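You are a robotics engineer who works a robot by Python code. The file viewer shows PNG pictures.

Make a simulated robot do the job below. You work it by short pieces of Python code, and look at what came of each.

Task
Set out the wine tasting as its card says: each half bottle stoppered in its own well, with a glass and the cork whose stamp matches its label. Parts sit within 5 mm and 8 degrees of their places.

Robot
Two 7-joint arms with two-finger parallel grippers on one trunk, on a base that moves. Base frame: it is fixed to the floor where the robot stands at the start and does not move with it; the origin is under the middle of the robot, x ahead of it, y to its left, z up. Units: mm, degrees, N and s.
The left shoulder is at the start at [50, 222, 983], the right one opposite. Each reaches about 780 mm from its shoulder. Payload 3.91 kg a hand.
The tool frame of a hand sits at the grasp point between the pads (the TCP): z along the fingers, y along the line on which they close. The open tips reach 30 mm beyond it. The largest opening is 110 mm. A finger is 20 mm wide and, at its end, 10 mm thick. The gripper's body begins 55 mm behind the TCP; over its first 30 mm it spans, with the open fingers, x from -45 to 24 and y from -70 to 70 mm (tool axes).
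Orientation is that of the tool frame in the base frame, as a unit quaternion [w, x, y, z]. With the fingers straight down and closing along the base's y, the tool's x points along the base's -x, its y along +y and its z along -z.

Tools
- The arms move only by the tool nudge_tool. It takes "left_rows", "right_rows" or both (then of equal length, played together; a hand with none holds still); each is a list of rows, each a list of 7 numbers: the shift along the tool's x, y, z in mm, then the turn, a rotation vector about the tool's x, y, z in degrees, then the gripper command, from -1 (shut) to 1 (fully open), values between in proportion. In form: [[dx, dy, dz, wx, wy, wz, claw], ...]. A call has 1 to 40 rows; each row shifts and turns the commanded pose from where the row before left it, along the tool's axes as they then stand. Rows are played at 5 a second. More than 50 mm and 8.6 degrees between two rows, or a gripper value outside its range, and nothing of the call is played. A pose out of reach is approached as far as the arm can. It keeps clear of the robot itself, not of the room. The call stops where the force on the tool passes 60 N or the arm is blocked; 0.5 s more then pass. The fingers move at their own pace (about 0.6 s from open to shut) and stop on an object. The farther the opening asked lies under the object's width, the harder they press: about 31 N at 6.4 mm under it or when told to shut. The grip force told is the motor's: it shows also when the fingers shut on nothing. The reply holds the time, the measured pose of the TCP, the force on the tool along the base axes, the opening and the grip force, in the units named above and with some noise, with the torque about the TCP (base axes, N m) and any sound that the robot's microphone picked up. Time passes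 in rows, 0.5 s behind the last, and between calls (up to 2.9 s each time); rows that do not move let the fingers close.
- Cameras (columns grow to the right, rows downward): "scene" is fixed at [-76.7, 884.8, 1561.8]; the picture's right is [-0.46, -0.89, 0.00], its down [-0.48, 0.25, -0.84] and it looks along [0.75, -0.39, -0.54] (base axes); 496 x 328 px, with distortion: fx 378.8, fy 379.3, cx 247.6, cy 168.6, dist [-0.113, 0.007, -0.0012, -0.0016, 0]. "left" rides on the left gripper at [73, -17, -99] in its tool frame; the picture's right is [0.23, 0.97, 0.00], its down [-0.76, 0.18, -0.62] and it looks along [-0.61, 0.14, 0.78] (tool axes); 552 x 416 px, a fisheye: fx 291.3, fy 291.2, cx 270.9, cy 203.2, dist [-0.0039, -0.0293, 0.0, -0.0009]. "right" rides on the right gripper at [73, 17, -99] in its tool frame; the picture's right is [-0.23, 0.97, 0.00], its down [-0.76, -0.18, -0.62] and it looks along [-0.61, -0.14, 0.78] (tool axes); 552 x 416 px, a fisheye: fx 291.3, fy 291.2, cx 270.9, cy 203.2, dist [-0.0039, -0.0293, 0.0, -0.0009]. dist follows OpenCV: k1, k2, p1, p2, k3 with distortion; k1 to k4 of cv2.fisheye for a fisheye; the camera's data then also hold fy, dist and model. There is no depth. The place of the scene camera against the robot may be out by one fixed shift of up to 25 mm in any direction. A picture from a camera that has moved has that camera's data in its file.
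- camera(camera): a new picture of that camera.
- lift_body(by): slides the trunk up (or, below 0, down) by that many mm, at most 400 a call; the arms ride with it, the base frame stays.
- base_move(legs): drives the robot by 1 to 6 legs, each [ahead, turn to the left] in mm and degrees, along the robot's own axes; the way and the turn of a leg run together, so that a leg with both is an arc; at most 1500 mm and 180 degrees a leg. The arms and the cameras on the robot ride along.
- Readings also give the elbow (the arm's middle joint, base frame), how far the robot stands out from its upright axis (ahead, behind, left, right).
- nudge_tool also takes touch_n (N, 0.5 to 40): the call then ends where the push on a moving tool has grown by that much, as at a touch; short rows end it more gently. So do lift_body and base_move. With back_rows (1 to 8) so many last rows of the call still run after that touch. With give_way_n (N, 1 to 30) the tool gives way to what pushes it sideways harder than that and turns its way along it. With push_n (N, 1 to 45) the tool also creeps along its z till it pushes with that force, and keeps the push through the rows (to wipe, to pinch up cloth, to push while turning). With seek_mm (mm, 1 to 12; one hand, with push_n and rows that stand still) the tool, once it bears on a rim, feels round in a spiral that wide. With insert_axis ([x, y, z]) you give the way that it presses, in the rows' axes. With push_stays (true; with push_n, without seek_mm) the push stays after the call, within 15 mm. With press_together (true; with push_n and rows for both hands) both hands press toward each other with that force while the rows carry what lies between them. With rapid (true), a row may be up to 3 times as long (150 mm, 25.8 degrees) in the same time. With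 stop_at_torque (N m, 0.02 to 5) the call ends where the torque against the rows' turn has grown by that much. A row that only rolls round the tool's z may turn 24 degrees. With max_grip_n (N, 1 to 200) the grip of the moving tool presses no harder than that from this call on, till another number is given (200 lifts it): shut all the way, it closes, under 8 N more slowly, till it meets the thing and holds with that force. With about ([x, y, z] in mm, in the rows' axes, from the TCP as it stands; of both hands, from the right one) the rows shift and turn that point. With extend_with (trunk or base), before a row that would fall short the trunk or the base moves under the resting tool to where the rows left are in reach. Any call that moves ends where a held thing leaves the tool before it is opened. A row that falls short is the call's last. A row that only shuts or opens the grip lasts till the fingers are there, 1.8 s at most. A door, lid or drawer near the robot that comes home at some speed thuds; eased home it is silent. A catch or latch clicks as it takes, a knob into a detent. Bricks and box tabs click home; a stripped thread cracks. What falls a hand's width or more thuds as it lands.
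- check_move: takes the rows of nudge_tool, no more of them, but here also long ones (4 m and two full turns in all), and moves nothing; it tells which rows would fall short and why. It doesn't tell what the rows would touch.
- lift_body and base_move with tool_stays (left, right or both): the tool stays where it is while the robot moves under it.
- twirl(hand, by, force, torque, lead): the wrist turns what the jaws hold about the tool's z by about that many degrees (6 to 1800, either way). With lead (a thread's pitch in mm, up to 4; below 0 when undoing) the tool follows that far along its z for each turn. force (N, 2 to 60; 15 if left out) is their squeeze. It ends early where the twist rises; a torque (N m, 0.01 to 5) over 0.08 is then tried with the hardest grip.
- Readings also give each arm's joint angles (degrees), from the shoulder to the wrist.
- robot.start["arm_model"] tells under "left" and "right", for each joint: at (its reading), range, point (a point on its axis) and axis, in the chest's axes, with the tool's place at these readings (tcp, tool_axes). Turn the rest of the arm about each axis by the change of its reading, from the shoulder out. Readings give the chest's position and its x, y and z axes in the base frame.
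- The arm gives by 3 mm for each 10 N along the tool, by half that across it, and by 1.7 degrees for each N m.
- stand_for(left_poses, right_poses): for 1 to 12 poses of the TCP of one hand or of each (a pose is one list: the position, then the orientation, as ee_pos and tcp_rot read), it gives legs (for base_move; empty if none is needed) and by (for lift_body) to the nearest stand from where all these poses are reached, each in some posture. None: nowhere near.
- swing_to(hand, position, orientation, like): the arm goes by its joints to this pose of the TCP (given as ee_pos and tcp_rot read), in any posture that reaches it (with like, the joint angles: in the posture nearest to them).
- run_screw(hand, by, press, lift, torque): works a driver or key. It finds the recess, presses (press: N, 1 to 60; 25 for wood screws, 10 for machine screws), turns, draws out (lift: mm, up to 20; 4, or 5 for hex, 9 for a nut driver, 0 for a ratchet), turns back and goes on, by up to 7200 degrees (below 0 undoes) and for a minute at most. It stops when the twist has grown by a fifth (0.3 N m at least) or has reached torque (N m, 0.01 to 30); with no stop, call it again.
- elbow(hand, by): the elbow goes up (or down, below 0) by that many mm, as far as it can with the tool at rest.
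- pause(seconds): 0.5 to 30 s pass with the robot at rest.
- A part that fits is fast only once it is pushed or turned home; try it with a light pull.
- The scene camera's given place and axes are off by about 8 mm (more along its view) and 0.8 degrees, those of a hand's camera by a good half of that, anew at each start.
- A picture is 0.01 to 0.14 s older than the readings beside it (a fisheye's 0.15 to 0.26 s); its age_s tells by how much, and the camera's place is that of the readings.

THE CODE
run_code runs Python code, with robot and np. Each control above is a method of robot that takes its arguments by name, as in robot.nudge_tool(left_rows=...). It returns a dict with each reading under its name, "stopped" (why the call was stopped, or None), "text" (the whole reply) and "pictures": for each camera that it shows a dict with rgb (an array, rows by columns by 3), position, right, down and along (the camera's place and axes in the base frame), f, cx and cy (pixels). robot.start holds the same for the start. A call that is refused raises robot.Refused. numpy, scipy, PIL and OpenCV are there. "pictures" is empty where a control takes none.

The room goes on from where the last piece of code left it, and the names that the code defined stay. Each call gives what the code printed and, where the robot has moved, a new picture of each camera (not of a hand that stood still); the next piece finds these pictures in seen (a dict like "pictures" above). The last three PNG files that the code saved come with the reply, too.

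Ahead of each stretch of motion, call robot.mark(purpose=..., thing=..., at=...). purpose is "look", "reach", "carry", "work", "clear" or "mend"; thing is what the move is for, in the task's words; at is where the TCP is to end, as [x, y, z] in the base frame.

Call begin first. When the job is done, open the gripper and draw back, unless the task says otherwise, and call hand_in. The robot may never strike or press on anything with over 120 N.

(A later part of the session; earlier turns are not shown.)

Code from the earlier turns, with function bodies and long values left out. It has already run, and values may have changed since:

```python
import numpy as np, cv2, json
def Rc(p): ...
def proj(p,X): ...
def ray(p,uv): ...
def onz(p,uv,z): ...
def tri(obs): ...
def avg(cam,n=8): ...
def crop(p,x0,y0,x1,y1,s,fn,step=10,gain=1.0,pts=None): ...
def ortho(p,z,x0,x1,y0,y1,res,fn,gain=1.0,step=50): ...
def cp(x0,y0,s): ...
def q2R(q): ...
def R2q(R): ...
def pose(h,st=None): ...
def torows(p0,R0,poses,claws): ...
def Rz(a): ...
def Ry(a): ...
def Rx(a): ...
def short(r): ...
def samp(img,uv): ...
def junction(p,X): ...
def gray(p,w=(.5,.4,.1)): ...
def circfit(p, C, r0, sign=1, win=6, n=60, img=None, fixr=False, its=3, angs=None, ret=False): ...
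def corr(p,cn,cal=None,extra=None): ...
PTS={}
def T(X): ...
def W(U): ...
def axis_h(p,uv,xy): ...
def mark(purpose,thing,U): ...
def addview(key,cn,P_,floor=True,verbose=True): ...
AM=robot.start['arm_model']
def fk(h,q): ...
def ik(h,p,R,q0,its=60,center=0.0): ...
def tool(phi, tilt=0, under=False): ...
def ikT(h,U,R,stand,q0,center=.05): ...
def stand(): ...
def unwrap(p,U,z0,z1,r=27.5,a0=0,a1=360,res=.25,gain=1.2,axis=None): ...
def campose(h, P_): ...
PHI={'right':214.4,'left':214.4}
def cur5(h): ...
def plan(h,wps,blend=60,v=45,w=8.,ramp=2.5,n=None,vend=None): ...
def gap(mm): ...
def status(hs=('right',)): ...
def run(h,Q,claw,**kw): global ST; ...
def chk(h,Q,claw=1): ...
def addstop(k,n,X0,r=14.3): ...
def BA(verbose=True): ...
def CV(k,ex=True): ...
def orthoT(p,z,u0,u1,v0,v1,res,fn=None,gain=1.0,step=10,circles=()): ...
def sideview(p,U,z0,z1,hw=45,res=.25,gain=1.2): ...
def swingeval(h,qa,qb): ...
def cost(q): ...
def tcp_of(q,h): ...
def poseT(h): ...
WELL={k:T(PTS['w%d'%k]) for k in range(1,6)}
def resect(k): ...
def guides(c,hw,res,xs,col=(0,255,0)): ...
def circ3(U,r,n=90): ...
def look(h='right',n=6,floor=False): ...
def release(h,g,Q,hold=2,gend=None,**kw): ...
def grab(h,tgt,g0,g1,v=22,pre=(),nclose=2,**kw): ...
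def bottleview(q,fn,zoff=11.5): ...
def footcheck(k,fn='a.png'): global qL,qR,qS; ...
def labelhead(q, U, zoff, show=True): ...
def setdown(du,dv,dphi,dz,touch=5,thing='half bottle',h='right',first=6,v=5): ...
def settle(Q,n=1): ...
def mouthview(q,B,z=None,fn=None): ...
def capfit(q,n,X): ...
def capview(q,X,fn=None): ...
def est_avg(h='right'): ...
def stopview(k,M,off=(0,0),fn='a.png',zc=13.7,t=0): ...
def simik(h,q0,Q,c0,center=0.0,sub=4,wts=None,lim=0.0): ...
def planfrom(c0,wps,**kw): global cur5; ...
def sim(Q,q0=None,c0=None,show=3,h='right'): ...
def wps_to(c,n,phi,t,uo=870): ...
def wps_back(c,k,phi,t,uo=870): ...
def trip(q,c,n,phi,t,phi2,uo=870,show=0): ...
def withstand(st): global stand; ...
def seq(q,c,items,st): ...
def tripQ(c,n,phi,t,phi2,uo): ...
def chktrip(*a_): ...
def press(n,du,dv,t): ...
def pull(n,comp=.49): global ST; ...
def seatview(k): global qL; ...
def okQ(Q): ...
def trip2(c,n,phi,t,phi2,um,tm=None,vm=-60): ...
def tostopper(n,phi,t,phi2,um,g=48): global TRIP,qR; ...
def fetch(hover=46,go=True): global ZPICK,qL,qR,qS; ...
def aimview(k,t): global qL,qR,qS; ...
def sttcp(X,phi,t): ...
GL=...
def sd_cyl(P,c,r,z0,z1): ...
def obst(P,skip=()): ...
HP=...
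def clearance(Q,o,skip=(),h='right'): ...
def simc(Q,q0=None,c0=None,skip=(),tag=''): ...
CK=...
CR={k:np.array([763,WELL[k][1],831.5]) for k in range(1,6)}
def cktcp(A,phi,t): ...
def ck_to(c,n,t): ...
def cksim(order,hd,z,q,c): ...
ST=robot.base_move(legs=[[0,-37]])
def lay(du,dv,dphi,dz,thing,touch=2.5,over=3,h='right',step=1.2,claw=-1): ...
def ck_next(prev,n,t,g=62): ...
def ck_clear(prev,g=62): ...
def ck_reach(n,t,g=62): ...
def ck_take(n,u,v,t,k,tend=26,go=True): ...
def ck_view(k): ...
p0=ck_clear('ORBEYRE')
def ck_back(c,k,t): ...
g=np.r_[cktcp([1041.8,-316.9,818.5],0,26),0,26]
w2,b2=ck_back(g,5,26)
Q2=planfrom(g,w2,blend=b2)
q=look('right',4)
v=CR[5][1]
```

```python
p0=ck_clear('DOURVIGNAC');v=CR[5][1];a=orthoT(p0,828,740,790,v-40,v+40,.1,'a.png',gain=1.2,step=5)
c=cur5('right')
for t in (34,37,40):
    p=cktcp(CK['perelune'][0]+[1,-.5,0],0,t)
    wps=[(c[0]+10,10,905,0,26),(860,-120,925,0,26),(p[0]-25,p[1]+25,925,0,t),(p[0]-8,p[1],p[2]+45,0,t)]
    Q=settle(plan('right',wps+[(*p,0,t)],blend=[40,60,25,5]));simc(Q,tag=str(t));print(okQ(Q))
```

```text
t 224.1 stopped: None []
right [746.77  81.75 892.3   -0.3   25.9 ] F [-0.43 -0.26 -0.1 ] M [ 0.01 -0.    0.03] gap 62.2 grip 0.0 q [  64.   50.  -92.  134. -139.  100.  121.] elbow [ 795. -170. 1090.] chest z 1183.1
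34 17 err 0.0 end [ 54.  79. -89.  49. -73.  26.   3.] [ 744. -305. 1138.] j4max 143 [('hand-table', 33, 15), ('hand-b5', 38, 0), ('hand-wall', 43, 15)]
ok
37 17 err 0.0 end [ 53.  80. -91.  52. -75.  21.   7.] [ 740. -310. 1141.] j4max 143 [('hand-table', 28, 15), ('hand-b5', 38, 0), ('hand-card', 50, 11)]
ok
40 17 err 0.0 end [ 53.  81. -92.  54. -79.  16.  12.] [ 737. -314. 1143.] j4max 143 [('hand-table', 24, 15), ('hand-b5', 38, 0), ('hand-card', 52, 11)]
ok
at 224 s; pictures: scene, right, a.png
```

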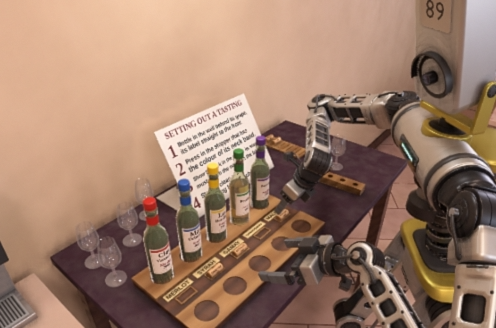

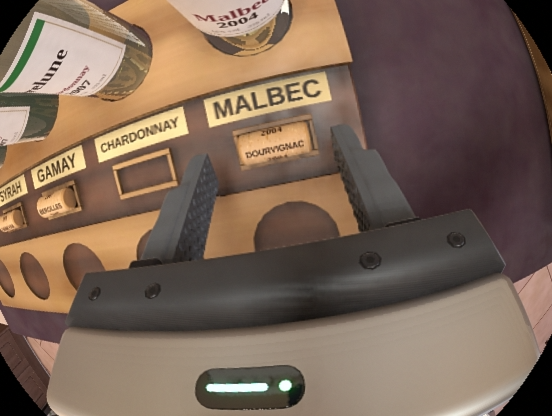

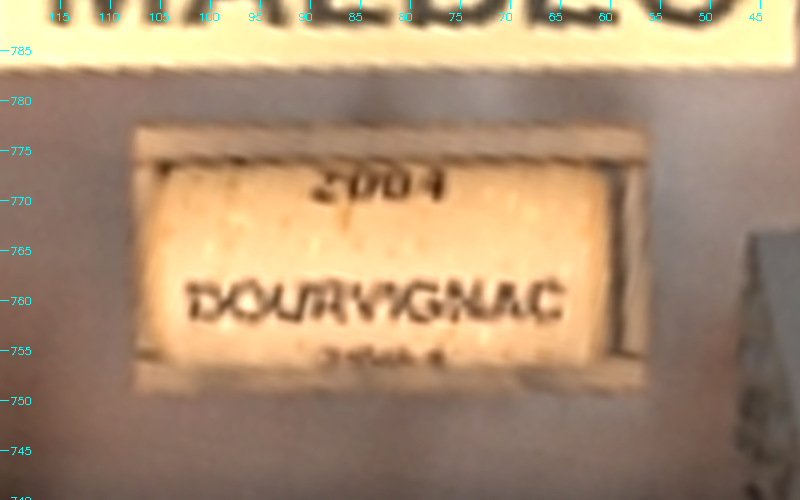

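```python
t=34;c=cur5('right');p=cktcp(CK['perelune'][0]+[1,-.5,0],0,t)
wps=[(c[0]+10,10,905,0,26),(860,-120,925,0,26),(p[0]-25,p[1]+25,925,0,t),(p[0]-5,p[1],p[2]+42,0,t)]
Q=settle(plan('right',wps,blend=[40,60,25]));assert okQ(Q)=='ok'
mark('reach','cork PERELUNE',p);run('right',Q,gap(62))
q=look('right',6);orthoT(q,818.5,1060,1150,-360,-275,.12,'b.png',gain=1.2,step=5)
```

```text
t 227.7 stopped: None []
right [1099.34 -317.5   882.8     0.5    33.92] F [-0.63  0.04 -0.5 ] M [-0.03  0.    0.03] gap 62.2 grip 0.0 q [ 60.  85. -89.  56. -81.  31.   8.] elbow [ 730. -322. 1158.] chest z 1183.5
R45 []
R45 tcp [1099.55 -318.19  883.52    0.43   33.88]
at 228 s; pictures: scene, right, b.png
```

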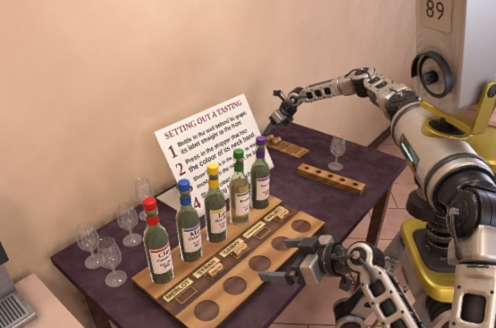

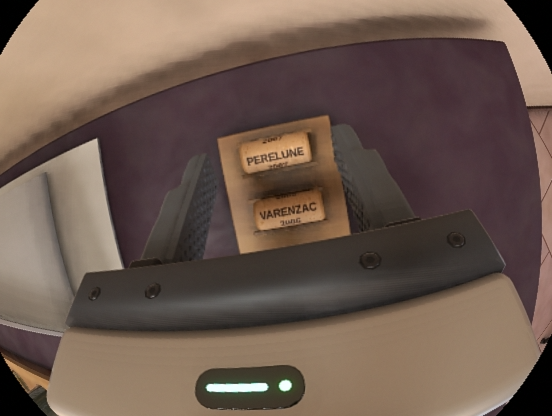

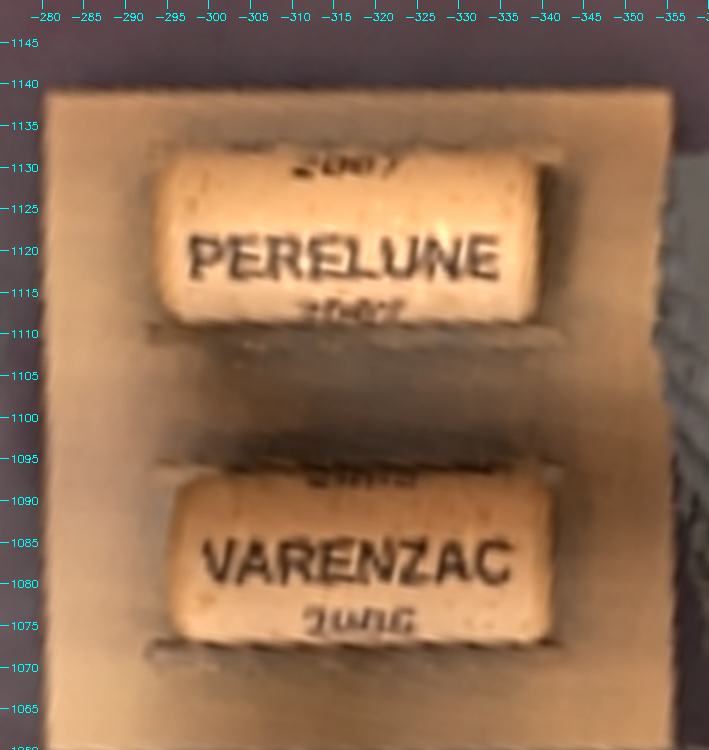

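```python
ck_take('perelune',1121.6,-317.0,34,4,go=False)
c=cur5('right');wps,bl=ck_back(c,4,26);wps[0]=(c[0]-12,c[1],c[2]+70,0,34)
Q=settle(plan('right',wps,blend=bl));simc(Q);m=okQ(Q);assert m=='ok',m
mark('carry','cork PERELUNE',Q[-1][:3]);run('right',Q,-1);q=ck_view(4)
```

```text
t 230.4 stopped: None []
right [1105.29 -313.02  843.2    -0.45   33.9 ] F [ 0.09 -0.04  0.7 ] M [0.01 0.01 0.01] gap 43.3 grip 12.4 q [ 55.  78. -90.  48. -74.  26.   4.] elbow [ 746. -304. 1140.] chest z 1183.5
 20 err 0.0 end [  66.   31.  -90.  114. -137.  100.  119.] [ 797.  -77. 1074.] j4max 140 [('hand-b5', 24, 14), ('hand-b4', 33, 18), ('hand-table', 42, 0)]
t 234.6 stopped: None []
right [748.24 177.56 881.4    0.5   26.24] F [-1.01 -0.34 -0.8 ] M [ 0.01 -0.01  0.02] gap 43.3 grip 11.8 q [  66.   32.  -91.  115. -136.  100.  120.] elbow [ 799.  -77. 1079.] chest z 1183.0
R46 [('r1', [2.3, -5.3], 29.5)]
R46 ex [-0.21  0.53 -0.46 -0.18 -0.22 -0.13] res 0.11
R46 tcp [747.23 178.14 879.87   0.7   26.16]
cork axis [759.8  178.3  854.29]
at 235 s; pictures: scene, right, a.png
```

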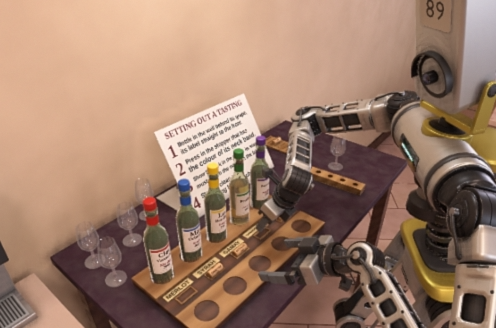

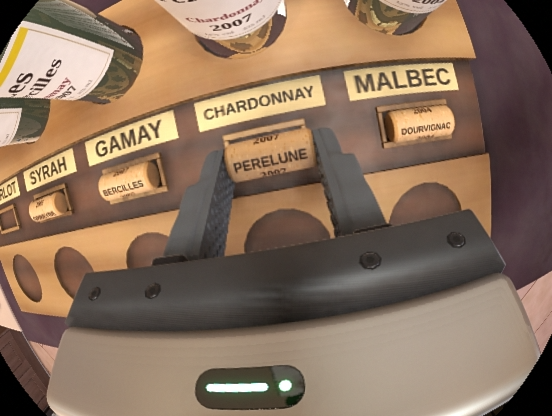

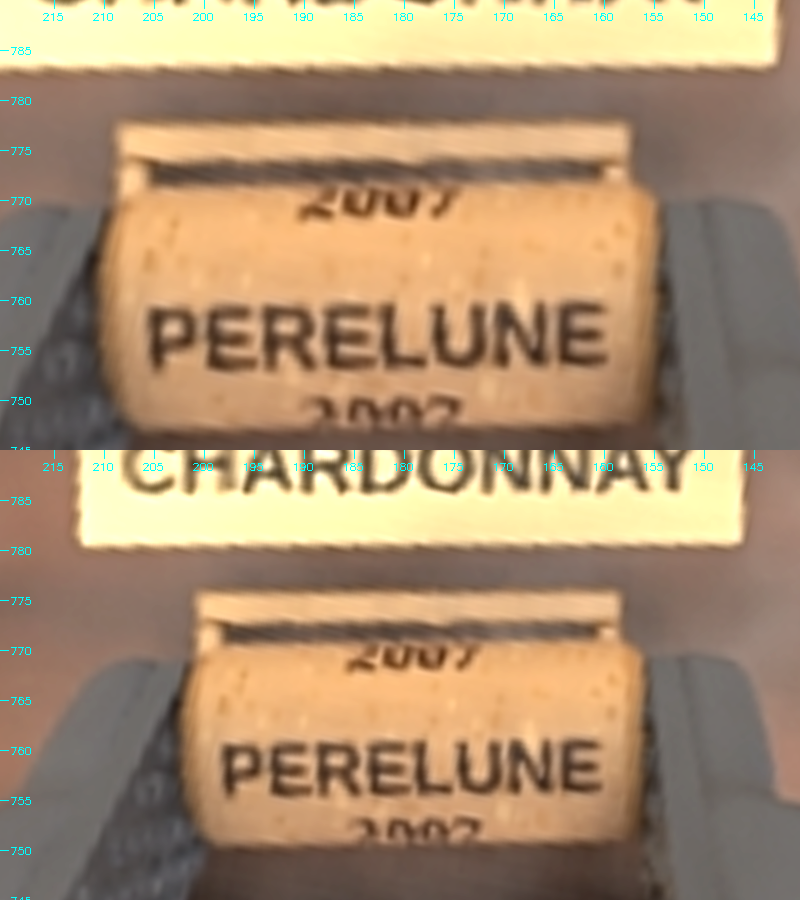

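```python
lay(3.2,4.1,-.5,25,'cork PERELUNE')
q=look('right',4);v=CR[4][1];orthoT(q,826,740,790,v-40,v+40,.1,'a.png',gain=1.2,step=5)
```

```text
t 236.9 stopped: stopped in row 9 (right hand): the force on the tool changed by as much as was asked; the commanded pose now lies on the row's line, as far along as the tool got []
right [751.35 182.77 855.5    0.03  26.35] F [-0.44  0.51  0.6 ] M [-0.   -0.01  0.01] gap 43.3 grip 11.8 q [  64.   30.  -93.  111. -139.   97.  119.] elbow [ 790.  -76. 1065.] chest z 1183.0
went down 25.899999999999977
R47 [('r1', [1.8, 1.4], 30.3)]
R47 ex [ 0.29  0.46  0.17 -0.07  0.12 -0.18] res 0.07
R47 tcp [751.52 181.11 856.22   0.23  26.21]
at 237 s; pictures: scene, right, a.png
```

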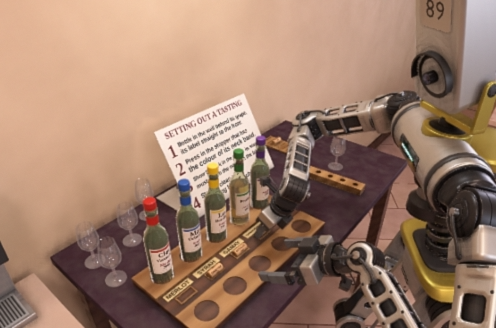

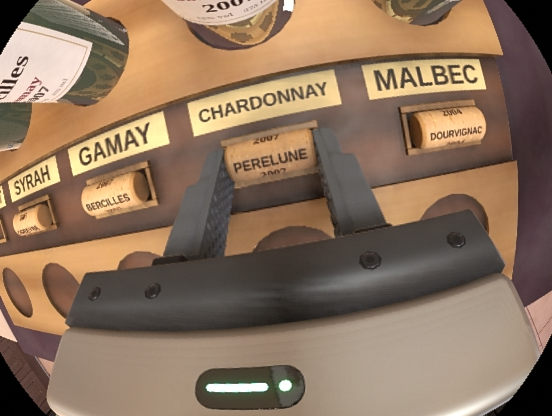

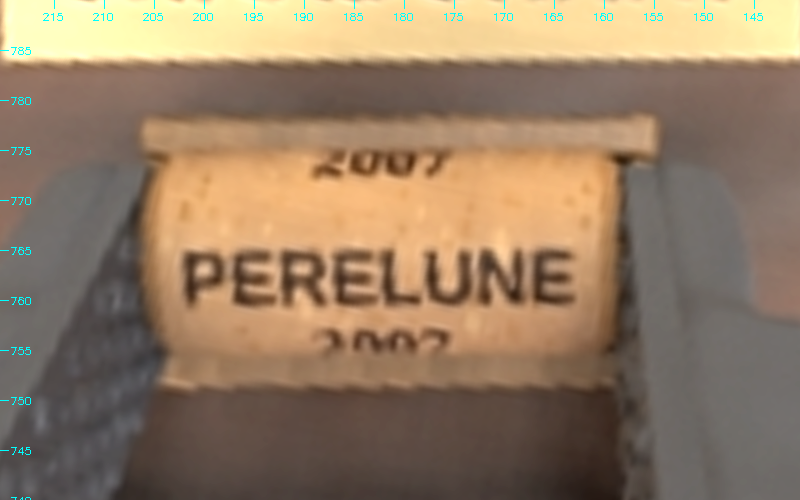

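```python
p0=ck_clear('PERELUNE');v=CR[4][1];a=orthoT(p0,828,740,790,v-40,v+40,.1,'a.png',gain=1.2,step=5)
CK['varenzac']=(np.array([1082.5,-317.8,818.5]),1)
t=28;c=cur5('right');p=cktcp(CK['varenzac'][0],0,t)
wps=[(c[0]+8,30,905,0,26),(860,-120,925,0,26),(p[0]-20,p[1]+25,925,0,t),(p[0]-4,p[1],p[2]+42,0,t)]
Q=settle(plan('right',wps,blend=[45,60,25]));simc(Q)
QQ=plan('right',wps+[(*p,0,t)],blend=[45,60,25,3]);simc(QQ);print(okQ(QQ));assert okQ(Q)=='ok' and okQ(QQ)=='ok'
mark('reach','cork VARENZAC',p);run('right',Q,gap(62))
q=look('right',6);orthoT(q,818.5,1050,1130,-360,-275,.12,'b.png',gain=1.2,step=5)
```

```text
t 238.6 stopped: None []
right [747.26 182.82 892.5   -0.19  26.36] F [ 0.07 -0.35  0.2 ] M [-0.02  0.01  0.  ] gap 62.4 grip 0.1 q [  67.   30.  -90.  115. -135.  102.  120.] elbow [ 796.  -72. 1082.] chest z 1183.0
 18 err 0.0 end [ 63.  90. -91.  64. -84.  37.  13.] [ 714. -338. 1172.] j4max 142 [('hand-b5', 35, 2), ('hand-b4', 39, 0), ('hand-card', 63, 13)]
 18 err 0.0 end [ 59.  84. -94.  57. -77.  31.   9.] [ 730. -321. 1155.] j4max 142 [('hand-b5', 35, 2), ('hand-b4', 39, 0), ('hand-table', 41, 17)]
ok
t 242.3 stopped: None []
right [1064.49 -321.58  883.7    -0.17   27.97] F [ 0.69 -0.17 -0.1 ] M [-0.03 -0.05  0.  ] gap 62.4 grip 0.0 q [ 59.  90. -87.  64. -83.  37.  12.] elbow [ 710. -339. 1172.] chest z 1179.8
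R48 []
R48 tcp [1064.68 -322.34  883.22   -0.06   27.93]
at 242 s; pictures: scene, right, a.png, b.png
```

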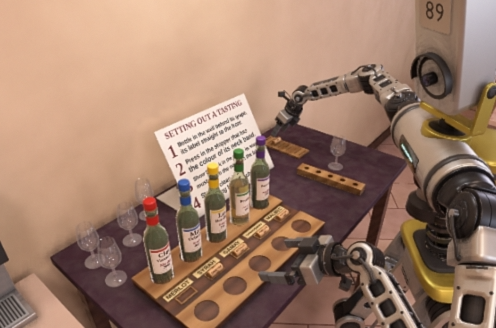

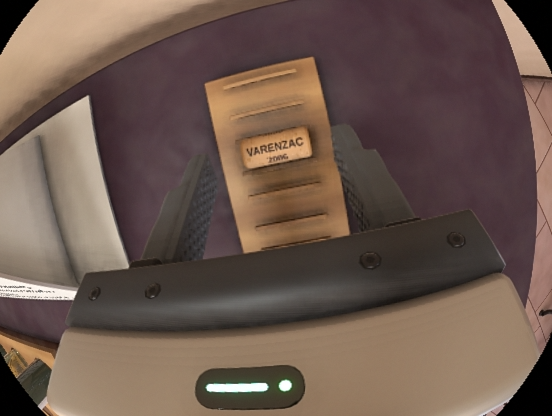

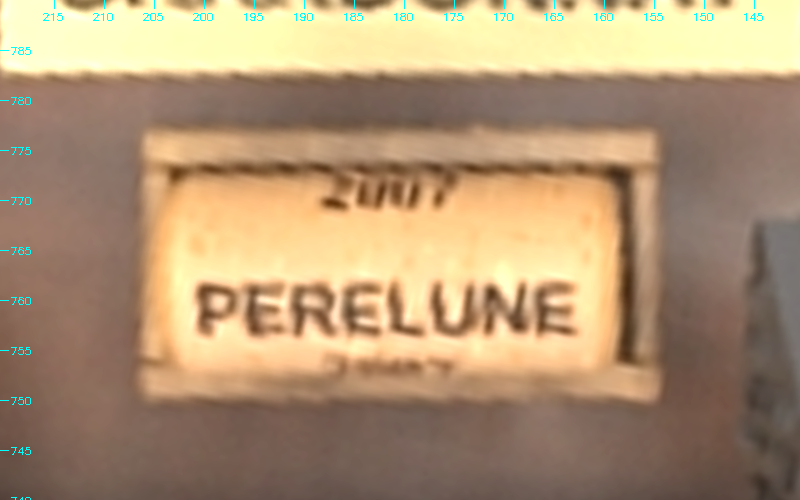

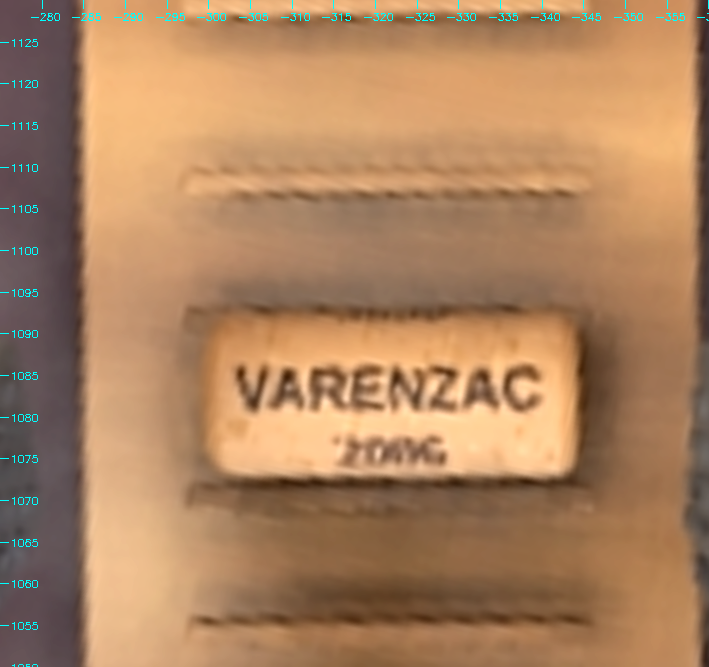

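```python
print(HP.round(0));print(GL);print(stand());print(fk('right',ST['right_joint angles'])[2].round(0));print(AM['right']['range'])
print([ (k,ST[k]) for k in ST if k not in('text','pictures')])
```

```text
[[ -45.  -70.  -55.]
 [ -45.  -70.  -85.]
 [ -45.  -35.  -55.]
 [ -45.  -35.  -85.]
 [ -45.    0.  -55.]
 [ -45.    0.  -85.]
 [ -45.   35.  -55.]
 [ -45.   35.  -85.]
 [ -45.   70.  -55.]
 [ -45.   70.  -85.]
 [ -10.  -70.  -55.]
 [ -10.  -70.  -85.]
 [ -10.  -35.  -55.]
 [ -10.  -35.  -85.]
 [ -10.    0.  -55.]
 [ -10.    0.  -85.]
 [ -10.   35.  -55.]
 [ -10.   35.  -85.]
 [ -10.   70.  -55.]
 [ -10.   70.  -85.]
 [  24.  -70.  -55.]
 [  24.  -70.  -85.]
 [  24.  -35.  -55.]
 [  24.  -35.  -85.]
 [  24.    0.  -55.]
 [  24.    0.  -85.]
 [  24.   35.  -55.]
 [  24.   35.  -85.]
 [  24.   70.  -55.]
 [  24.   70.  -85.]
 [ -45.  -55. -100.]
 [ -45.    0. -100.]
 [ -45.   55. -100.]
 [  30.  -55. -100.]
 [  30.    0. -100.]
 [  30.   55. -100.]
 [  45.    2. -117.]
 [  45.    2.  -84.]
 [  45.   32. -117.]
 [  45.   32.  -84.]
 [  75.    2. -117.]
 [  75.    2.  -84.]
 [  75.   32. -117.]
 [  75.   32.  -84.]
 [ 100.    2. -117.]
 [ 100.    2.  -84.]
 [ 100.   32. -117.]
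 [ 100.   32.  -84.]]
{'g5': array([ 797., -322.]), 'gA': array([1107.,  335.]), 'gB': array([1046.,  439.]), 'gC': array([1054.,  563.]), 'gD': array([955., 558.])}
(np.float64(347.21883410601447), np.float64(37.55437713582819), np.float64(36.74410404950882), np.float64(1179.8))
[[  50. -158.    0.]
 [  50. -222.    0.]
 [  50. -311.   -0.]
 [  68. -520.  -10.]
 [ 134. -578.  -45.]
 [ 289. -663. -128.]
 [ 310. -678. -177.]]
[[-66.0, 170.0], [-23.0, 147.0], [-147.0, 147.0], [2.0, 144.0], [-164.0, 164.0], [-115.0, 115.0], [-172.0, 172.0]]
[('stopped', None), ('time', 242.3), ('left_ee_pos', [405.8, 533.7, 959.6]), ('left_tcp_rot', [0.502, -0.226, 0.824, 0.138]), ('left_ft_force', [0.4, -0.8, -0.4]), ('left_wrist_torque', [-0.01, -0.01, 0.02]), ('left_finger_gap', 109.8), ('left_grip_force', 0.1), ('left_joint angles', [12.7, 51.4, -48.5, 144.3, 0.0, -57.4, 48.8]), ('left_elbow', [-20.9, 486.5, 989.4]), ('right_ee_pos', [1106.9, 106.4, 883.7]), ('right_tcp_rot', [-0.047, 0.952, 0.186, 0.237]), ('right_ft_force', [0.7, 0.1, -0.1]), ('right_wrist_torque', [-0.01, -0.06, 0.0]), ('right_finger_gap', 62.4), ('right_grip_force', 0.0), ('right_joint angles', [59.1, 89.9, -87.3, 64.2, -83.0, 37.2, 12.2]), ('right_elbow', [785.8, -44.6, 1171.9]), ("right joints allow a turn about the tool's z of", [160.0, -180.0]), ('trunk travel left (down, up)', [-425.0, 58.0]), ('robot x, y, heading', [306.0, 164.2, 59.0]), ('stands out', [425.0, 293.0, 515.0, 762.0]), ('chest position', [307.0, 166.5, 1179.8]), ('chest axes', [[0.5144, 0.8576, 0.0], [-0.8576, 0.5144, 0.0001], [0.0, -0.0001, 1.0]])]
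at 242 s; pictures: none, as the robot has not moved
```

```python
import time
_m=AM['right'];_P=np.array(_m['point'],float);_A=np.array(_m['axis'],float);_A/=np.linalg.norm(_A,axis=1)[:,None];_at=np.array(_m['at'],float)
_K=np.array([[[0,-a[2],a[1]],[a[2],0,-a[0]],[-a[1],a[0],0]] for a in _A]);_K2=_K@_K;_tcp=np.array(_m['tcp'],float);_TA=np.array(_m['tool_axes']).T;_rg=np.array(_m['range']);_I=np.eye(3)
def ffk(q):
    th=np.radians(q-_at);Rs=_I+np.sin(th)[:,None,None]*_K+(1-np.cos(th))[:,None,None]*_K2
    R=_I;t=np.zeros(3);pts=np.empty((7,3));axs=np.empty((7,3))
    for i in range(7):
        pts[i]=R@_P[i]+t;axs[i]=R@_A[i];R=R@Rs[i];t=pts[i]-R@_P[i]
    return R@_tcp+t,R@_TA,pts,axs
print(np.abs(ffk(np.array(ST['right_joint angles']))[0]-fk('right',ST['right_joint angles'])[0]).max())
def ftool(phi,t):
    a=np.radians(phi);b=np.radians(t);c,s,cb,sb=np.cos(a),np.sin(a),np.cos(b),np.sin(b)
    return np.array([[c*cb,s,c*sb],[s*cb,-c,s*sb],[sb,0,-cb]])
print(np.abs(ftool(33,21)-tool(33,21)).max())
_mid=_rg.mean(1);_hw=(_rg[:,1]-_rg[:,0])/2
def fsim(st,q0,c0,Q,sub=3,center=.005,lim=.05):
    Rb=Rz(st[2]);o=np.array([st[0],st[1],st[3]]);q=np.array(q0,float);prev=np.array(c0,float);out=[];E6=1e-4*np.eye(6)
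    for c in Q:
        for s in range(1,sub+1):
            cc=prev+(c-prev)*s/sub;p=Rb.T@(cc[:3]-o);R=Rb.T@ftool(cc[3],cc[4])
            for it in range(2):
                x,Rx_,pts,axs=ffk(q);D=R@Rx_.T;e=np.r_[(p-x)/300,(D[2,1]-D[1,2])/2,(D[0,2]-D[2,0])/2,(D[1,0]-D[0,1])/2];d=x-pts
                Jm=np.array([(axs[:,1]*d[:,2]-axs[:,2]*d[:,1])/300,(axs[:,2]*d[:,0]-axs[:,0]*d[:,2])/300,(axs[:,0]*d[:,1]-axs[:,1]*d[:,0])/300,axs[:,0],axs[:,1],axs[:,2]])
                w=np.ones(7)
                for k in range(3):
                    Jw=Jm*w;nn=(q-_mid)/_hw;z=(-w*(center*nn+lim*nn**7)) if it==0 else np.zeros(7)
                    dq=z+Jw.T@np.linalg.solve(Jw@Jm.T+E6,e-Jm@z);qn=q+np.degrees(dq);bad=((qn<_rg[:,0])|(qn>_rg[:,1]))&(w>0)
                    if not bad.any():break
                    w[bad]=0
                q=np.clip(qn,_rg[:,0],_rg[:,1])
        x,Rx_,pts,axs=ffk(q);D=R@Rx_.T;ea=np.degrees(np.arccos(np.clip((np.trace(D)-1)/2,-1,1)))
        out.append((q.copy(),np.linalg.norm(p-x)+3*ea,pts@Rb.T+o));prev=c
    return out
GD=17.   # TCP lies this far before the bowl's equator point
def gtcp(G,phi,t): return np.r_[np.array(G,float)-GD*ftool(phi,t)[:,2],phi,t]
_an=np.linspace(0,2*np.pi,12,endpoint=False)
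GP=np.vstack([np.c_[r*np.cos(_an),r*np.sin(_an),np.full(12,z)] for r,z in((28,-83),(30,0),(23,48),(26,-18))])
def fobst(P,gl):
    o={}
    for k in range(1,6): o['b%d'%k]=np.minimum(sd_cyl(P,WELL[k],28.6,800,975),sd_cyl(P,WELL[k],15,800,1067))
    for n,g_ in gl.items(): o[n]=np.minimum(sd_cyl(P,g_,30,800,g_[2]+103),sd_cyl(P,g_,25,800,g_[2]+132))
    a0=np.array([976,802.]);a1=np.array([1130,1060.]);d=a1-a0;t=np.clip((P[:,[0,2]]-a0)@d/(d@d),0,1)
    o['card']=np.hypot(np.linalg.norm(P[:,[0,2]]-a0-t[:,None]*d,axis=1),np.maximum(np.maximum(-170-P[:,1],P[:,1]-254),0));o['wall']=1183-P[:,0]
    return o
def fclear(Q,o,gl,held=False,top=3):
    t=np.linspace(0,1,9)[:,None,None];PT=np.array([x[2] for x in o]);Rs=np.array([ftool(c[3],c[4]) for c in Q]);C=Q[:,:3]
    FP=np.array([[x,y,z] for x in(-10,10) for y in(-52,-38,38,52) for z in(-50,-20,5)]+[[x,y,30] for x in(-10,10) for y in(-48,48)])
    parts={'upper':(PT[:,1]+(PT[:,3]-PT[:,1])*t,55),'fore':(PT[:,3]+(PT[:,5]-PT[:,3])*t,46),'wrist':(C-Rs[:,:,2]*np.linspace(125,190,3)[:,None,None],46),'hand':(C+np.einsum('nij,kj->kni',Rs,np.vstack([HP,FP])),0)}
    if held: parts['glass']=(C+GD*Rs[:,:,2]+GP[:,None,:],0)
    res=[]
    for pn,(P,r) in parts.items():
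        for on,d in fobst(P.reshape(-1,3),gl).items():
            i=int(d.argmin());res.append((round(float(d[i]-r)),pn+'-'+on,i%len(Q)))
    return sorted(res)[:top]
def fplan(c0,wps,**kw): return planfrom(c0,wps,**kw)
def rep(tag,st,q0,c0,Q,gl,held=False,show=True):
    o=fsim(st,q0,c0,Q);qs=np.array([x[0] for x in o]);mg=np.minimum(qs-_rg[:,0],_rg[:,1]-qs).min(0);cl=fclear(Q,o,gl,held);err=max(x[1] for x in o)
    if show: print(tag,len(Q),'err',round(err,1),'marg',mg.round().astype(int),'end',qs[-1].round().astype(int),'el',o[-1][2][3].round().astype(int),cl)
    return qs[-1],err,mg,cl,o
GL0={n:np.r_[g,802.] for n,g in GL.items()};RG={k:np.r_[T(PTS['r%d'%k])[:2],820.5] for k in range(1,6)};print(RG)
s0=stand();c=cur5('right');g=np.r_[cktcp([1082.8,-322.2,818.5],0,28),0,28];q0=np.array(ST['right_joint angles'])
t0=time.time()
Qa=fplan(g,[(g[0]-8,g[1],g[2]+70,0,28),(880,-130,920,0,26),(764,30,910,0,26),(752,170,915,0,26)],blend=[30,60,50]);q1=rep('a',s0,q0,c,np.vstack([g,Qa]),GL0)[0];print(time.time()-t0)
def turned(c,st,d):
    r=Rz(d)@(c[:3]-[st[0],st[1],0])+[st[0],st[1],0];return np.r_[r,c[3]+d,c[4]]
for h1 in (56,62,68,74):
    d=h1-s0[2];s1=(s0[0],s0[1],h1,s0[3]);c1=turned(Qa[-1],s0,d);p=cktcp(CR[1],0,26)
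    Qb=fplan(c1,[(p[0]-8,p[1]-10,905,0,26),(*(p+[0,0,26]),0,26),(*p,0,26)],blend=[25,3]);print(h1,c1.round());q2=rep(' b',s1,q1,c1,Qb,GL0)[0]
    gl={k:v for k,v in GL0.items() if k!='g5'}
    for ph,t in((-30,10),(-60,10),(0,10),(-30,0),(0,25),(-50,25)):
        G=gtcp([797,-322,885],ph,t);Qc=fplan(Qb[-1],[(745,470,900,0,26),(748,60,960,0,22),(770,-200,1020,ph,t),G+[0,0,95,0,0],G],blend=[25,80,60,10])
        rep('   g5 %d %d'%(ph,t),s1,q2,Qb[-1],Qc,gl)
```

```text
3.410605131648481e-13
1.1102230246251565e-16
{1: array([693.62, 478.98, 820.5 ]), 2: array([693.25, 379.34, 820.5 ]), 3: array([693.07, 279.82, 820.5 ]), 4: array([692.91, 180.15, 820.5 ]), 5: array([692.96,  80.45, 820.5 ])}
a 19 err 0.0 marg [104  43  57   3  25   9  55] end [  66   34  -84  119 -134  106  117] el [ 799  -87 1077] [(27, 'hand-b5', 13), (34, 'hand-card', 5), (35, 'hand-b4', 18)]
0.04917621612548828
56 [686. 296. 915.  19.  26.]
 b 8 err 0.0 marg [95 24 57 27 31 10 55] end [  73    1  -90   45 -128   84  105] el [ 704  200 1092] [(-26, 'upper-b5', 0), (-17, 'fore-b5', 0), (20, 'hand-b1', 7)]
   g5 -30 10 24 err 370.3 marg [23  8 40  2 37 14 39] end [  -9  127 -107  116  -97  -25   87] el [ 778 -167 1343] [(6, 'upper-b5', 5), (15, 'fore-b5', 5), (23, 'hand-b1', 0)]
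   g5 -60 10 25 err 94.7 marg [45  5 46  2 37 14 40] end [ -17  127 -100  117  -98  -21  122] el [ 790 -147 1339] [(6, 'upper-b5', 5), (15, 'fore-b5', 5), (23, 'hand-b1', 0)]
   g5 0 10 24 err 210.4 marg [91  8 54  2 37 14 39] end [  72  139  -89  118 -101   66   41] el [ 619 -330 1247] [(6, 'upper-b5', 5), (15, 'fore-b5', 5), (23, 'hand-b1', 0)]
   g5 -30 0 24 err 92.8 marg [89  1 31  2 37 14 39] end [  41  140 -116  108  -50   29   21] el [ 649 -283 1336] [(6, 'upper-b5', 5), (15, 'fore-b5', 5), (23, 'hand-b1', 0)]
   g5 0 25 24 err 263.3 marg [91  9 54  2 37 14 39] end [  78  138  -89  142 -107   70   64] el [ 622 -333 1225] [(6, 'upper-b5', 5), (15, 'fore-b5', 5), (23, 'hand-b1', 0)]
   g5 -50 25 24 err 185.0 marg [91  9 54  2 37 14 40] end [  66  138  -85  129 -110   82  104] el [ 629 -322 1266] [(6, 'upper-b5', 5), (15, 'fore-b5', 5), (23, 'hand-b1', 0)]
62 [657. 330. 915.  25.  26.]
 b 8 err 0.0 marg [96 35 58 27 31 10 55] end [  72   12  -89   57 -128   87  111] el [ 736  206 1089] [(-8, 'upper-b5', 0), (1, 'fore-b5', 0), (2, 'upper-b4', 2)]
   g5 -30 10 24 err 258.8 marg [93  8 55  0 37 13 37] end [  42  139  -88  127 -102   40   94] el [ 687 -246 1337] [(5, 'upper-b5', 4), (12, 'upper-b4', 3), (14, 'fore-b5', 4)]
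   g5 -60 10 25 err 201.9 marg [41  9 36  2 37 13 37] end [ -18  121 -110  114  -94  -31  120] el [ 817 -114 1314] [(4, 'upper-b5', 4), (12, 'upper-b4', 3), (13, 'fore-b5', 4)]
   g5 0 10 24 err 264.8 marg [93 10 55  3 37 13 37] end [ 72 137 -87 110 -99  71  40] el [ 666 -296 1245] [(4, 'upper-b5', 4), (12, 'upper-b4', 3), (13, 'fore-b5', 4)]
   g5 -30 0 24 err 260.9 marg [93  7 55  3 37 13 37] end [ 63 140 -87 118 -94  65  75] el [ 661 -288 1277] [(4, 'upper-b5', 4), (12, 'upper-b4', 3), (13, 'fore-b5', 4)]
   g5 0 25 24 err 296.4 marg [93 10 55  3 37 13 37] end [  62  137  -88  141 -112   59   77] el [ 674 -284 1276] [(4, 'upper-b5', 4), (12, 'upper-b4', 3), (13, 'fore-b5', 4)]
   g5 -50 25 24 err 250.7 marg [49 11 41  2 37  0 37] end [  68  136  -86  142 -107   81  122] el [ 675 -290 1257] [(4, 'upper-b5', 4), (12, 'upper-b4', 3), (13, 'fore-b5', 4)]
68 [625. 361. 915.  31.  26.]
 b 8 err 0.0 marg [97 46 59 26 31 10 54] end [  71   23  -88   67 -128   89  116] el [ 761  213 1089] [(-12, 'upper-b4', 0), (-3, 'fore-b4', 0), (20, 'hand-b1', 7)]
   g5 -30 10 24 err 305.5 marg [95  9 56  1 37 13 36] end [  64  138  -89  143 -103   70  109] el [ 703 -252 1269] [(3, 'upper-b4', 3), (6, 'upper-b5', 4), (12, 'fore-b4', 3)]
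   g5 -60 10 25 err 287.4 marg [89  4 12  0 37 13 35] end [  33  139 -135  110   -4   10    9] el [ 713 -196 1354] [(3, 'upper-b4', 3), (6, 'upper-b5', 4), (12, 'fore-b4', 3)]
   g5 0 10 24 err 325.0 marg [90 11 44  1 37 13 36] end [  80  136  -96  143 -109   92   78] el [ 701 -266 1212] [(3, 'upper-b4', 3), (6, 'upper-b5', 4), (12, 'fore-b4', 3)]
   g5 -30 0 24 err 313.3 marg [95  8 57  1 37 13 36] end [ 44 139 -88 129 -99  47  98] el [ 713 -213 1333] [(3, 'upper-b4', 3), (6, 'upper-b5', 4), (12, 'fore-b4', 3)]
   g5 0 25 24 err 369.4 marg [95 12 57  1 37 13 36] end [  68  135  -86  143 -108   67   83] el [ 712 -251 1256] [(3, 'upper-b4', 3), (6, 'upper-b5', 4), (12, 'fore-b4', 3)]
   g5 -50 25 24 err 311.4 marg [66  9 57  0 37 13 36] end [  64  138  -86  144 -107   76  129] el [ 701 -252 1271] [(3, 'upper-b4', 3), (6, 'upper-b5', 4), (12, 'fore-b4', 3)]
74 [589. 388. 915.  37.  26.]
 b 9 err 0.0 marg [98 56 60 26 31 10 51] end [  70   33  -87   75 -127   91  120] el [ 781  221 1091] [(1, 'upper-b4', 3), (10, 'fore-b4', 3), (20, 'hand-b1', 8)]
   g5 -30 10 24 err 312.2 marg [51  8  2  1 14 14 34] end [ -15   99 -140  104  -82  -63   90] el [ 857  -63 1218] [(0, 'upper-b4', 2), (9, 'fore-b4', 2), (13, 'upper-b5', 4)]
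   g5 -60 10 25 err 337.3 marg [72  9 58  1 38 14 26] end [ 40 138 -88 124 -91  68 125] el [ 743 -162 1340] [(0, 'upper-b4', 2), (9, 'fore-b4', 2), (13, 'upper-b5', 4)]
   g5 0 10 24 err 361.2 marg [12 10  5  1 38 14 34] end [ -21   94 -139  101  -80  -74   62] el [ 858  -69 1190] [(0, 'upper-b4', 2), (9, 'fore-b4', 2), (13, 'upper-b5', 4)]
   g5 -30 0 24 err 462.2 marg [ 5 11 22  1 36 14 34] end [ -36   95 -123   96  -92  -69  102] el [ 860  -60 1195] [(0, 'upper-b4', 2), (9, 'fore-b4', 2), (13, 'upper-b5', 4)]
   g5 0 25 24 err 396.7 marg [96 11  0  1  0 14 34] end [  35  113 -147  108 -164  -42  114] el [ 820 -125 1260] [(0, 'upper-b4', 2), (9, 'fore-b4', 2), (13, 'upper-b5', 4)]
   g5 -50 25 24 err 297.0 marg [48  3  0  1 36 14 19] end [  39  144 -147  116  -24  -14   17] el [ 709 -181 1350] [(0, 'upper-b4', 2), (9, 'fore-b4', 2), (13, 'upper-b5', 4)]
at 242 s; pictures: none, as the robot has not moved
```

```python
def arcclear(st,q,c,legs,gl,held=False,n=8):
    # ride-along of the arm during base legs; returns end stand, end pose, clearance
    pts0=ffk(np.array(q,float))[2];x,y,h,z=st;Rb=Rz(h);loc=Rb.T@(c[:3]-[x,y,z]);ph=c[3]-h;Q=[];o=[];S=[]
    for a,d in legs:
        for i in range(n):
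            hm=np.radians(h+d/n/2);k=np.sinc(np.radians(d/n)/2/np.pi);x+=a/n*k*np.cos(hm);y+=a/n*k*np.sin(hm);h+=d/n;Rb=Rz(h)
            Q.append(np.r_[Rb@loc+[x,y,z],ph+h,c[4]]);o.append((q,0,pts0@Rb.T+[x,y,z]));S.append((x,y,h))
    Q=np.array(Q);return (x,y,h,z),Q[-1],fclear(Q,o,gl,held),np.array(S)
qg=rep('grasp',s0,q0,c,g[None],GL0)[0];sU=(*s0[:3],s0[3]+55);gU=g+[0,0,55,0,0];p=cktcp(CR[1],0,26)
for bp in [(775,-10,915,-12,26),(760,60,915,-5,26),(752,170,915,0,26),(750,260,915,0,26)]:
    w=[(880,-130,925,0,26)]+([(764,30,915,0,26)] if bp[1]>100 else [])+[bp]
    Qa=fplan(gU,w,blend=60);q1=rep('a %s'%(bp,),sU,qg,gU,Qa,GL0)[0]
    for h1 in (58,62,66):
        s1,c1,cl,_=arcclear(sU,q1,Qa[-1],[(0,h1-s0[2])],GL0);print('  ',h1,c1.round(),cl)
        Qb=fplan(c1,[(p[0]-10,p[1]-10,905,0,26),(*(p+[0,0,26]),0,26),(*p,0,26)],blend=[25,3]);rep('      b',s1,q1,c1,Qb,GL0)
```

```text
grasp 1 err 0.0 marg [115  63  57  55  88  83 165] end [ 55  84 -90  57 -76  32   7] el [ 728 -323 1152] [(65, 'hand-wall', 0), (82, 'hand-card', 0), (99, 'fore-g5', 0)]
a (775, -10, 915, -12, 26) 12 err 0.0 marg [115  49  57   8  18  23  50] end [  52   68  -87  136 -146   92  122] el [ 764 -264 1156] [(25, 'hand-card', 3), (38, 'hand-b5', 9), (71, 'hand-wall', 0)]
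   58 [763. 148. 915.   9.  26.] [(12, 'hand-b5', 5), (30, 'hand-b4', 7), (62, 'fore-b5', 7)]
      b 11 err 0.0 marg [101  23  58   9  19  17  50] end [  67    0  -89   38 -132   78  105] el [ 688  206 1118] [(2, 'upper-b5', 4), (11, 'fore-b5', 4), (20, 'hand-b1', 10)]
   62 [754. 177. 915.  13.  26.] [(11, 'hand-b5', 3), (29, 'hand-b4', 6), (51, 'fore-b5', 7)]
      b 10 err 0.0 marg [102  31  59  10  19  18  50] end [  66    8  -88   47 -133   81  109] el [ 713  208 1115] [(3, 'upper-b5', 3), (12, 'fore-b5', 3), (20, 'hand-b1', 9)]
   66 [744. 205. 915.  17.  26.] [(12, 'hand-b5', 2), (29, 'hand-b4', 5), (40, 'fore-b5', 7)]
      b 10 err 0.0 marg [103  38  60  10  19  18  50] end [  65   15  -87   55 -133   83  113] el [ 733  211 1114] [(4, 'upper-b5', 3), (13, 'fore-b5', 3), (18, 'upper-b4', 5)]
a (760, 60, 915, -5, 26) 14 err 0.0 marg [115  49  57  11  18  17  52] end [  55   54  -87  131 -145   98  120] el [ 783 -199 1124] [(19, 'hand-b5', 10), (25, 'hand-card', 3), (71, 'hand-wall', 0)]
   58 [724. 208. 915.  16.  26.] [(27, 'hand-b5', 0), (37, 'fore-b5', 7), (46, 'hand-b4', 4)]
      b 10 err 0.0 marg [101  23  58  15  20  17  52] end [  67    0  -89   38 -132   78  105] el [ 688  206 1118] [(0, 'upper-b5', 3), (9, 'fore-b5', 3), (20, 'hand-b1', 9)]
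   62 [711. 234. 915.  20.  26.] [(23, 'fore-b5', 7), (25, 'upper-b5', 7), (28, 'hand-b5', 0)]
      b 9 err 0.0 marg [102  31  60  15  20  17  52] end [  66    8  -87   47 -133   81  109] el [ 713  208 1115] [(-2, 'upper-b5', 2), (7, 'fore-b5', 2), (20, 'hand-b1', 8)]
   66 [696. 259. 915.  24.  26.] [(6, 'upper-b5', 7), (12, 'fore-b5', 7), (28, 'hand-b5', 0)]
      b 9 err 0.0 marg [103  38  60  15  20  17  52] end [  65   15  -87   55 -133   83  113] el [ 733  211 1113] [(0, 'upper-b5', 2), (9, 'fore-b5', 2), (18, 'upper-b4', 4)]
a (752, 170, 915, 0, 26) 16 err 0.0 marg [110  49  57   9  17  15  55] end [  60   33  -88  114 -141  100  117] el [ 789  -92 1107] [(25, 'hand-card', 3), (26, 'hand-b5', 10), (35, 'hand-b4', 15)]
   58 [676. 308. 915.  21.  26.] [(-3, 'upper-b5', 7), (6, 'fore-b5', 7), (41, 'hand-b4', 0)]
      b 8 err 0.0 marg [101  23  58  32  24  16  55] end [  67    0  -89   38 -132   78  105] el [ 689  206 1119] [(0, 'upper-b5', 0), (9, 'fore-b5', 0), (20, 'hand-b1', 7)]
   62 [657. 330. 915.  25.  26.] [(-3, 'upper-b5', 6), (6, 'fore-b5', 6), (28, 'upper-b4', 7)]
      b 8 err 0.0 marg [102  31  58  31  24  16  55] end [  67    8  -89   47 -132   80  109] el [ 714  209 1117] [(9, 'upper-b5', 0), (18, 'fore-b5', 0), (20, 'hand-b1', 7)]
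   66 [636. 351. 915.  29.  26.] [(-3, 'upper-b5', 5), (6, 'fore-b5', 5), (13, 'upper-b4', 7)]
      b 8 err 0.0 marg [103  38  59  31  24  16  54] end [  66   15  -88   55 -132   82  113] el [ 734  212 1116] [(14, 'upper-b4', 0), (20, 'hand-b1', 7), (23, 'fore-b4', 0)]
a (750, 260, 915, 0, 26) 18 err 0.0 marg [105  40  57   9  17  15  56] end [  65   17  -89   95 -138   97  114] el [ 772   -7 1113] [(25, 'hand-card', 3), (26, 'hand-b5', 10), (31, 'hand-b4', 14)]
   58 [642. 391. 915.  21.  26.] [(25, 'upper-b5', 3), (34, 'fore-b5', 3), (41, 'upper-b4', 7)]
      b 7 err 0.0 marg [100  23  56  36  27  19  57] end [  67    0  -91   38 -130   77  105] el [ 689  207 1120] [(20, 'hand-b1', 6), (42, 'upper-b4', 0), (51, 'fore-b4', 0)]
   62 [617. 411. 915.  25.  26.] [(26, 'upper-b5', 2), (35, 'fore-b5', 2), (41, 'upper-b4', 6)]
      b 7 err 0.0 marg [101  31  57  45  27  19  57] end [  67    8  -90   47 -131   80  110] el [ 714  209 1119] [(20, 'hand-b1', 6), (45, 'upper-b4', 0), (54, 'fore-b4', 0)]
   66 [590. 428. 915.  29.  26.] [(25, 'upper-b5', 2), (34, 'fore-b5', 2), (41, 'upper-b4', 5)]
      b 8 err 0.0 marg [101  38  57  50  27  18  55] end [  67   15  -90   55 -130   82  114] el [ 734  214 1120] [(20, 'hand-b1', 7), (49, 'upper-b4', 3), (55, 'hand-b2', 7)]
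at 242 s; pictures: none, as the robot has not moved
```

```python
ck_take('varenzac',1082.8,-322.2,28,1,go=False)
c=cur5('right');up=min(54,ST['trunk travel left (down, up)'][1]-2);print(up)
mark('carry','cork VARENZAC',c[:3]+[0,0,up]);ST=robot.lift_body(by=float(up));status()
c=cur5('right');Qa=plan('right',[(c[0]-70,c[1]+55,920,0,27),(880,-130,925,0,26),(762,30,912,0,26),(744,350,905,0,26)],blend=[40,60,50])
q1=rep('a',stand(),ST['right_joint angles'],c,Qa,GL0)[0];print(okQ(Qa))
s=stand();qq=q1
for h in (42,48,54,60):
    qq=rep(' stay %d'%h,(s[0],s[1],h,s[3]),qq,Qa[-1],Qa[-1:].repeat(2,0),GL0)[0]
p=cktcp(CR[1],0,26);Qb=fplan(Qa[-1],[(p[0]-2,p[1]-5,905,0,26),(*(p+[0,0,26]),0,26),(*p,0,26)],blend=[14,3]);rep('b',(s[0],s[1],60,s[3]),qq,Qa[-1],Qb,GL0);
```

```text
t 245.0 stopped: None []
right [1068.86 -318.83  842.     -0.09   27.95] F [-0.43 -0.79 -0.9 ] M [-0.02  0.01  0.01] gap 43.2 grip 11.3 q [ 55.  84. -91.  57. -76.  31.   8.] elbow [ 729. -320. 1155.] chest z 1184.9
54
t 246.3 stopped: None []
right [1068.87 -319.59  896.      0.02   27.94] F [ 0.41 -0.06  0.7 ] M [ 0.01 -0.02 -0.01] gap 43.2 grip 11.2 q [ 61.  84. -97.  57. -76.  30.   8.] elbow [ 730. -322. 1208.] chest z 1238.0
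a 20 err 0.0 marg [101  22  50   9  16  18  54] end [  69   -1  -92   68 -134   89  110] el [ 727   74 1130] [(28, 'hand-b5', 12), (32, 'hand-b4', 14), (37, 'hand-card', 3)]
ok
 stay 42 2 err 0.0 marg [100  29  54  70  31  25  58] end [  70    6  -93   74 -132   90  114] el [ 750   82 1134] [(50, 'hand-b2', 0), (54, 'hand-b3', 0), (55, 'upper-b5', 0)]
 stay 48 2 err 0.0 marg [100  38  53  62  33  23  53] end [  70   15  -94   82 -131   91  119] el [ 773   91 1138] [(41, 'upper-b5', 0), (50, 'fore-b5', 0), (50, 'hand-b2', 0)]
 stay 54 2 err 0.0 marg [99 46 53 55 34 23 48] end [  71   23  -94   89 -130   92  124] el [ 793  102 1143] [(34, 'upper-b5', 0), (43, 'fore-b5', 0), (50, 'hand-b2', 0)]
 stay 60 2 err 0.0 marg [100  55  52  49  35  22  44] end [  70   32  -95   95 -129   93  128] el [ 810  114 1148] [(34, 'upper-b5', 0), (43, 'fore-b5', 0), (45, 'fore-b4', 0)]
b 7 err 0.0 marg [97 26 50 39 35 23 45] end [  69    3  -97   41 -125   76  109] el [ 700  211 1130] [(20, 'hand-b1', 6), (39, 'hand-b2', 2), (39, 'upper-b5', 0)]
at 246 s; pictures: scene, right, left
```

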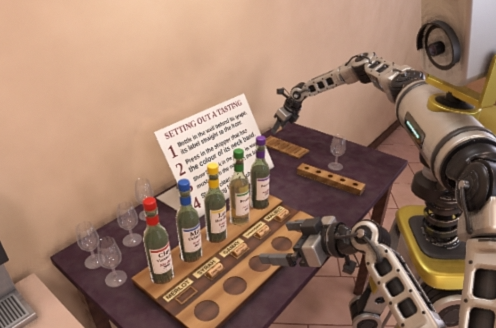

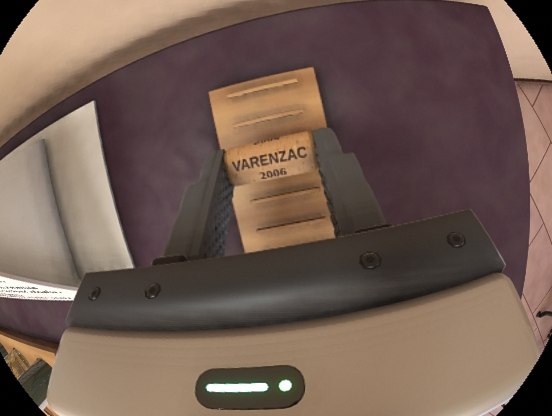

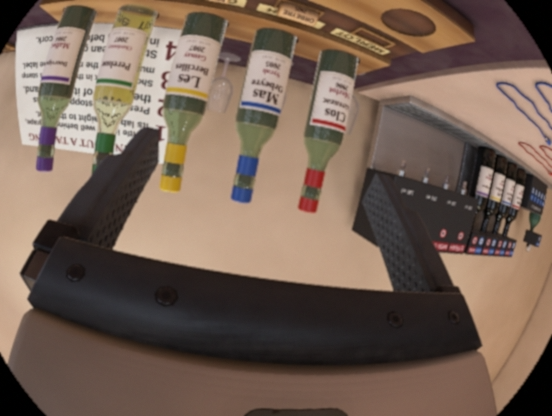

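```python
p=cktcp(CR[1],0,26)
mark('carry','cork VARENZAC',p);run('right',Qa,-1);assert ST['stopped'] is None
d=60-stand()[2];ST=robot.base_move(legs=[[0,float(d)]],tool_stays='right');PHI['left']+=d;status(('right','left'));print(stand())
assert ST['stopped'] is None
Qb=settle(plan('right',[(p[0]-2,p[1]-5,903,0,26),(*(p+[0,0,26]),0,26)],blend=[14]));rep('b',stand(),ST['right_joint angles'],cur5('right'),Qb,GL0);m=okQ(plan('right',[(p[0]-2,p[1]-5,903,0,26),(*(p+[0,0,-3]),0,26)],blend=[14]));print(m)
```

```text
t 250.6 stopped: None []
right [745.61 349.84 908.3    0.1   26.06] F [ 0.9   0.61 -0.5 ] M [-0.04 -0.01 -0.03] gap 43.2 grip 11.0 q [  67.   -1.  -89.   68. -136.   90.  108.] elbow [ 728.   74. 1121.] chest z 1238.5
t 254.8 stopped: None []
right [746.87 349.21 906.9   -0.01  25.96] F [0.03 0.85 0.1 ] M [ 0.01  0.01 -0.04] gap 43.2 grip 11.3 q [  65.   32.  -86.   95. -134.   97.  124.] elbow [ 807.  101. 1125.] chest z 1235.8
left [ 443.17  406.43 1013.    211.26  -62.74] F [-0.33  0.78 -0.3 ] M [0.01 0.03 0.01] gap 109.8 grip 0.0 q [ 12.  51. -48. 144.  -0. -57.  49.] elbow [  18.  350. 1042.] chest z 1235.8
(np.float64(346.4692940591312), np.float64(36.78094988125399), np.float64(59.69225681189603), np.float64(1235.8))
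b 7 err 0.0 marg [100  28  56  45  31  19  49] end [  70    5  -91   47 -129   82  108] el [ 712  205 1134] [(19, 'upper-b5', 0), (28, 'fore-b5', 0), (33, 'hand-b1', 5)]
ok
at 255 s; pictures: scene, right, left
```

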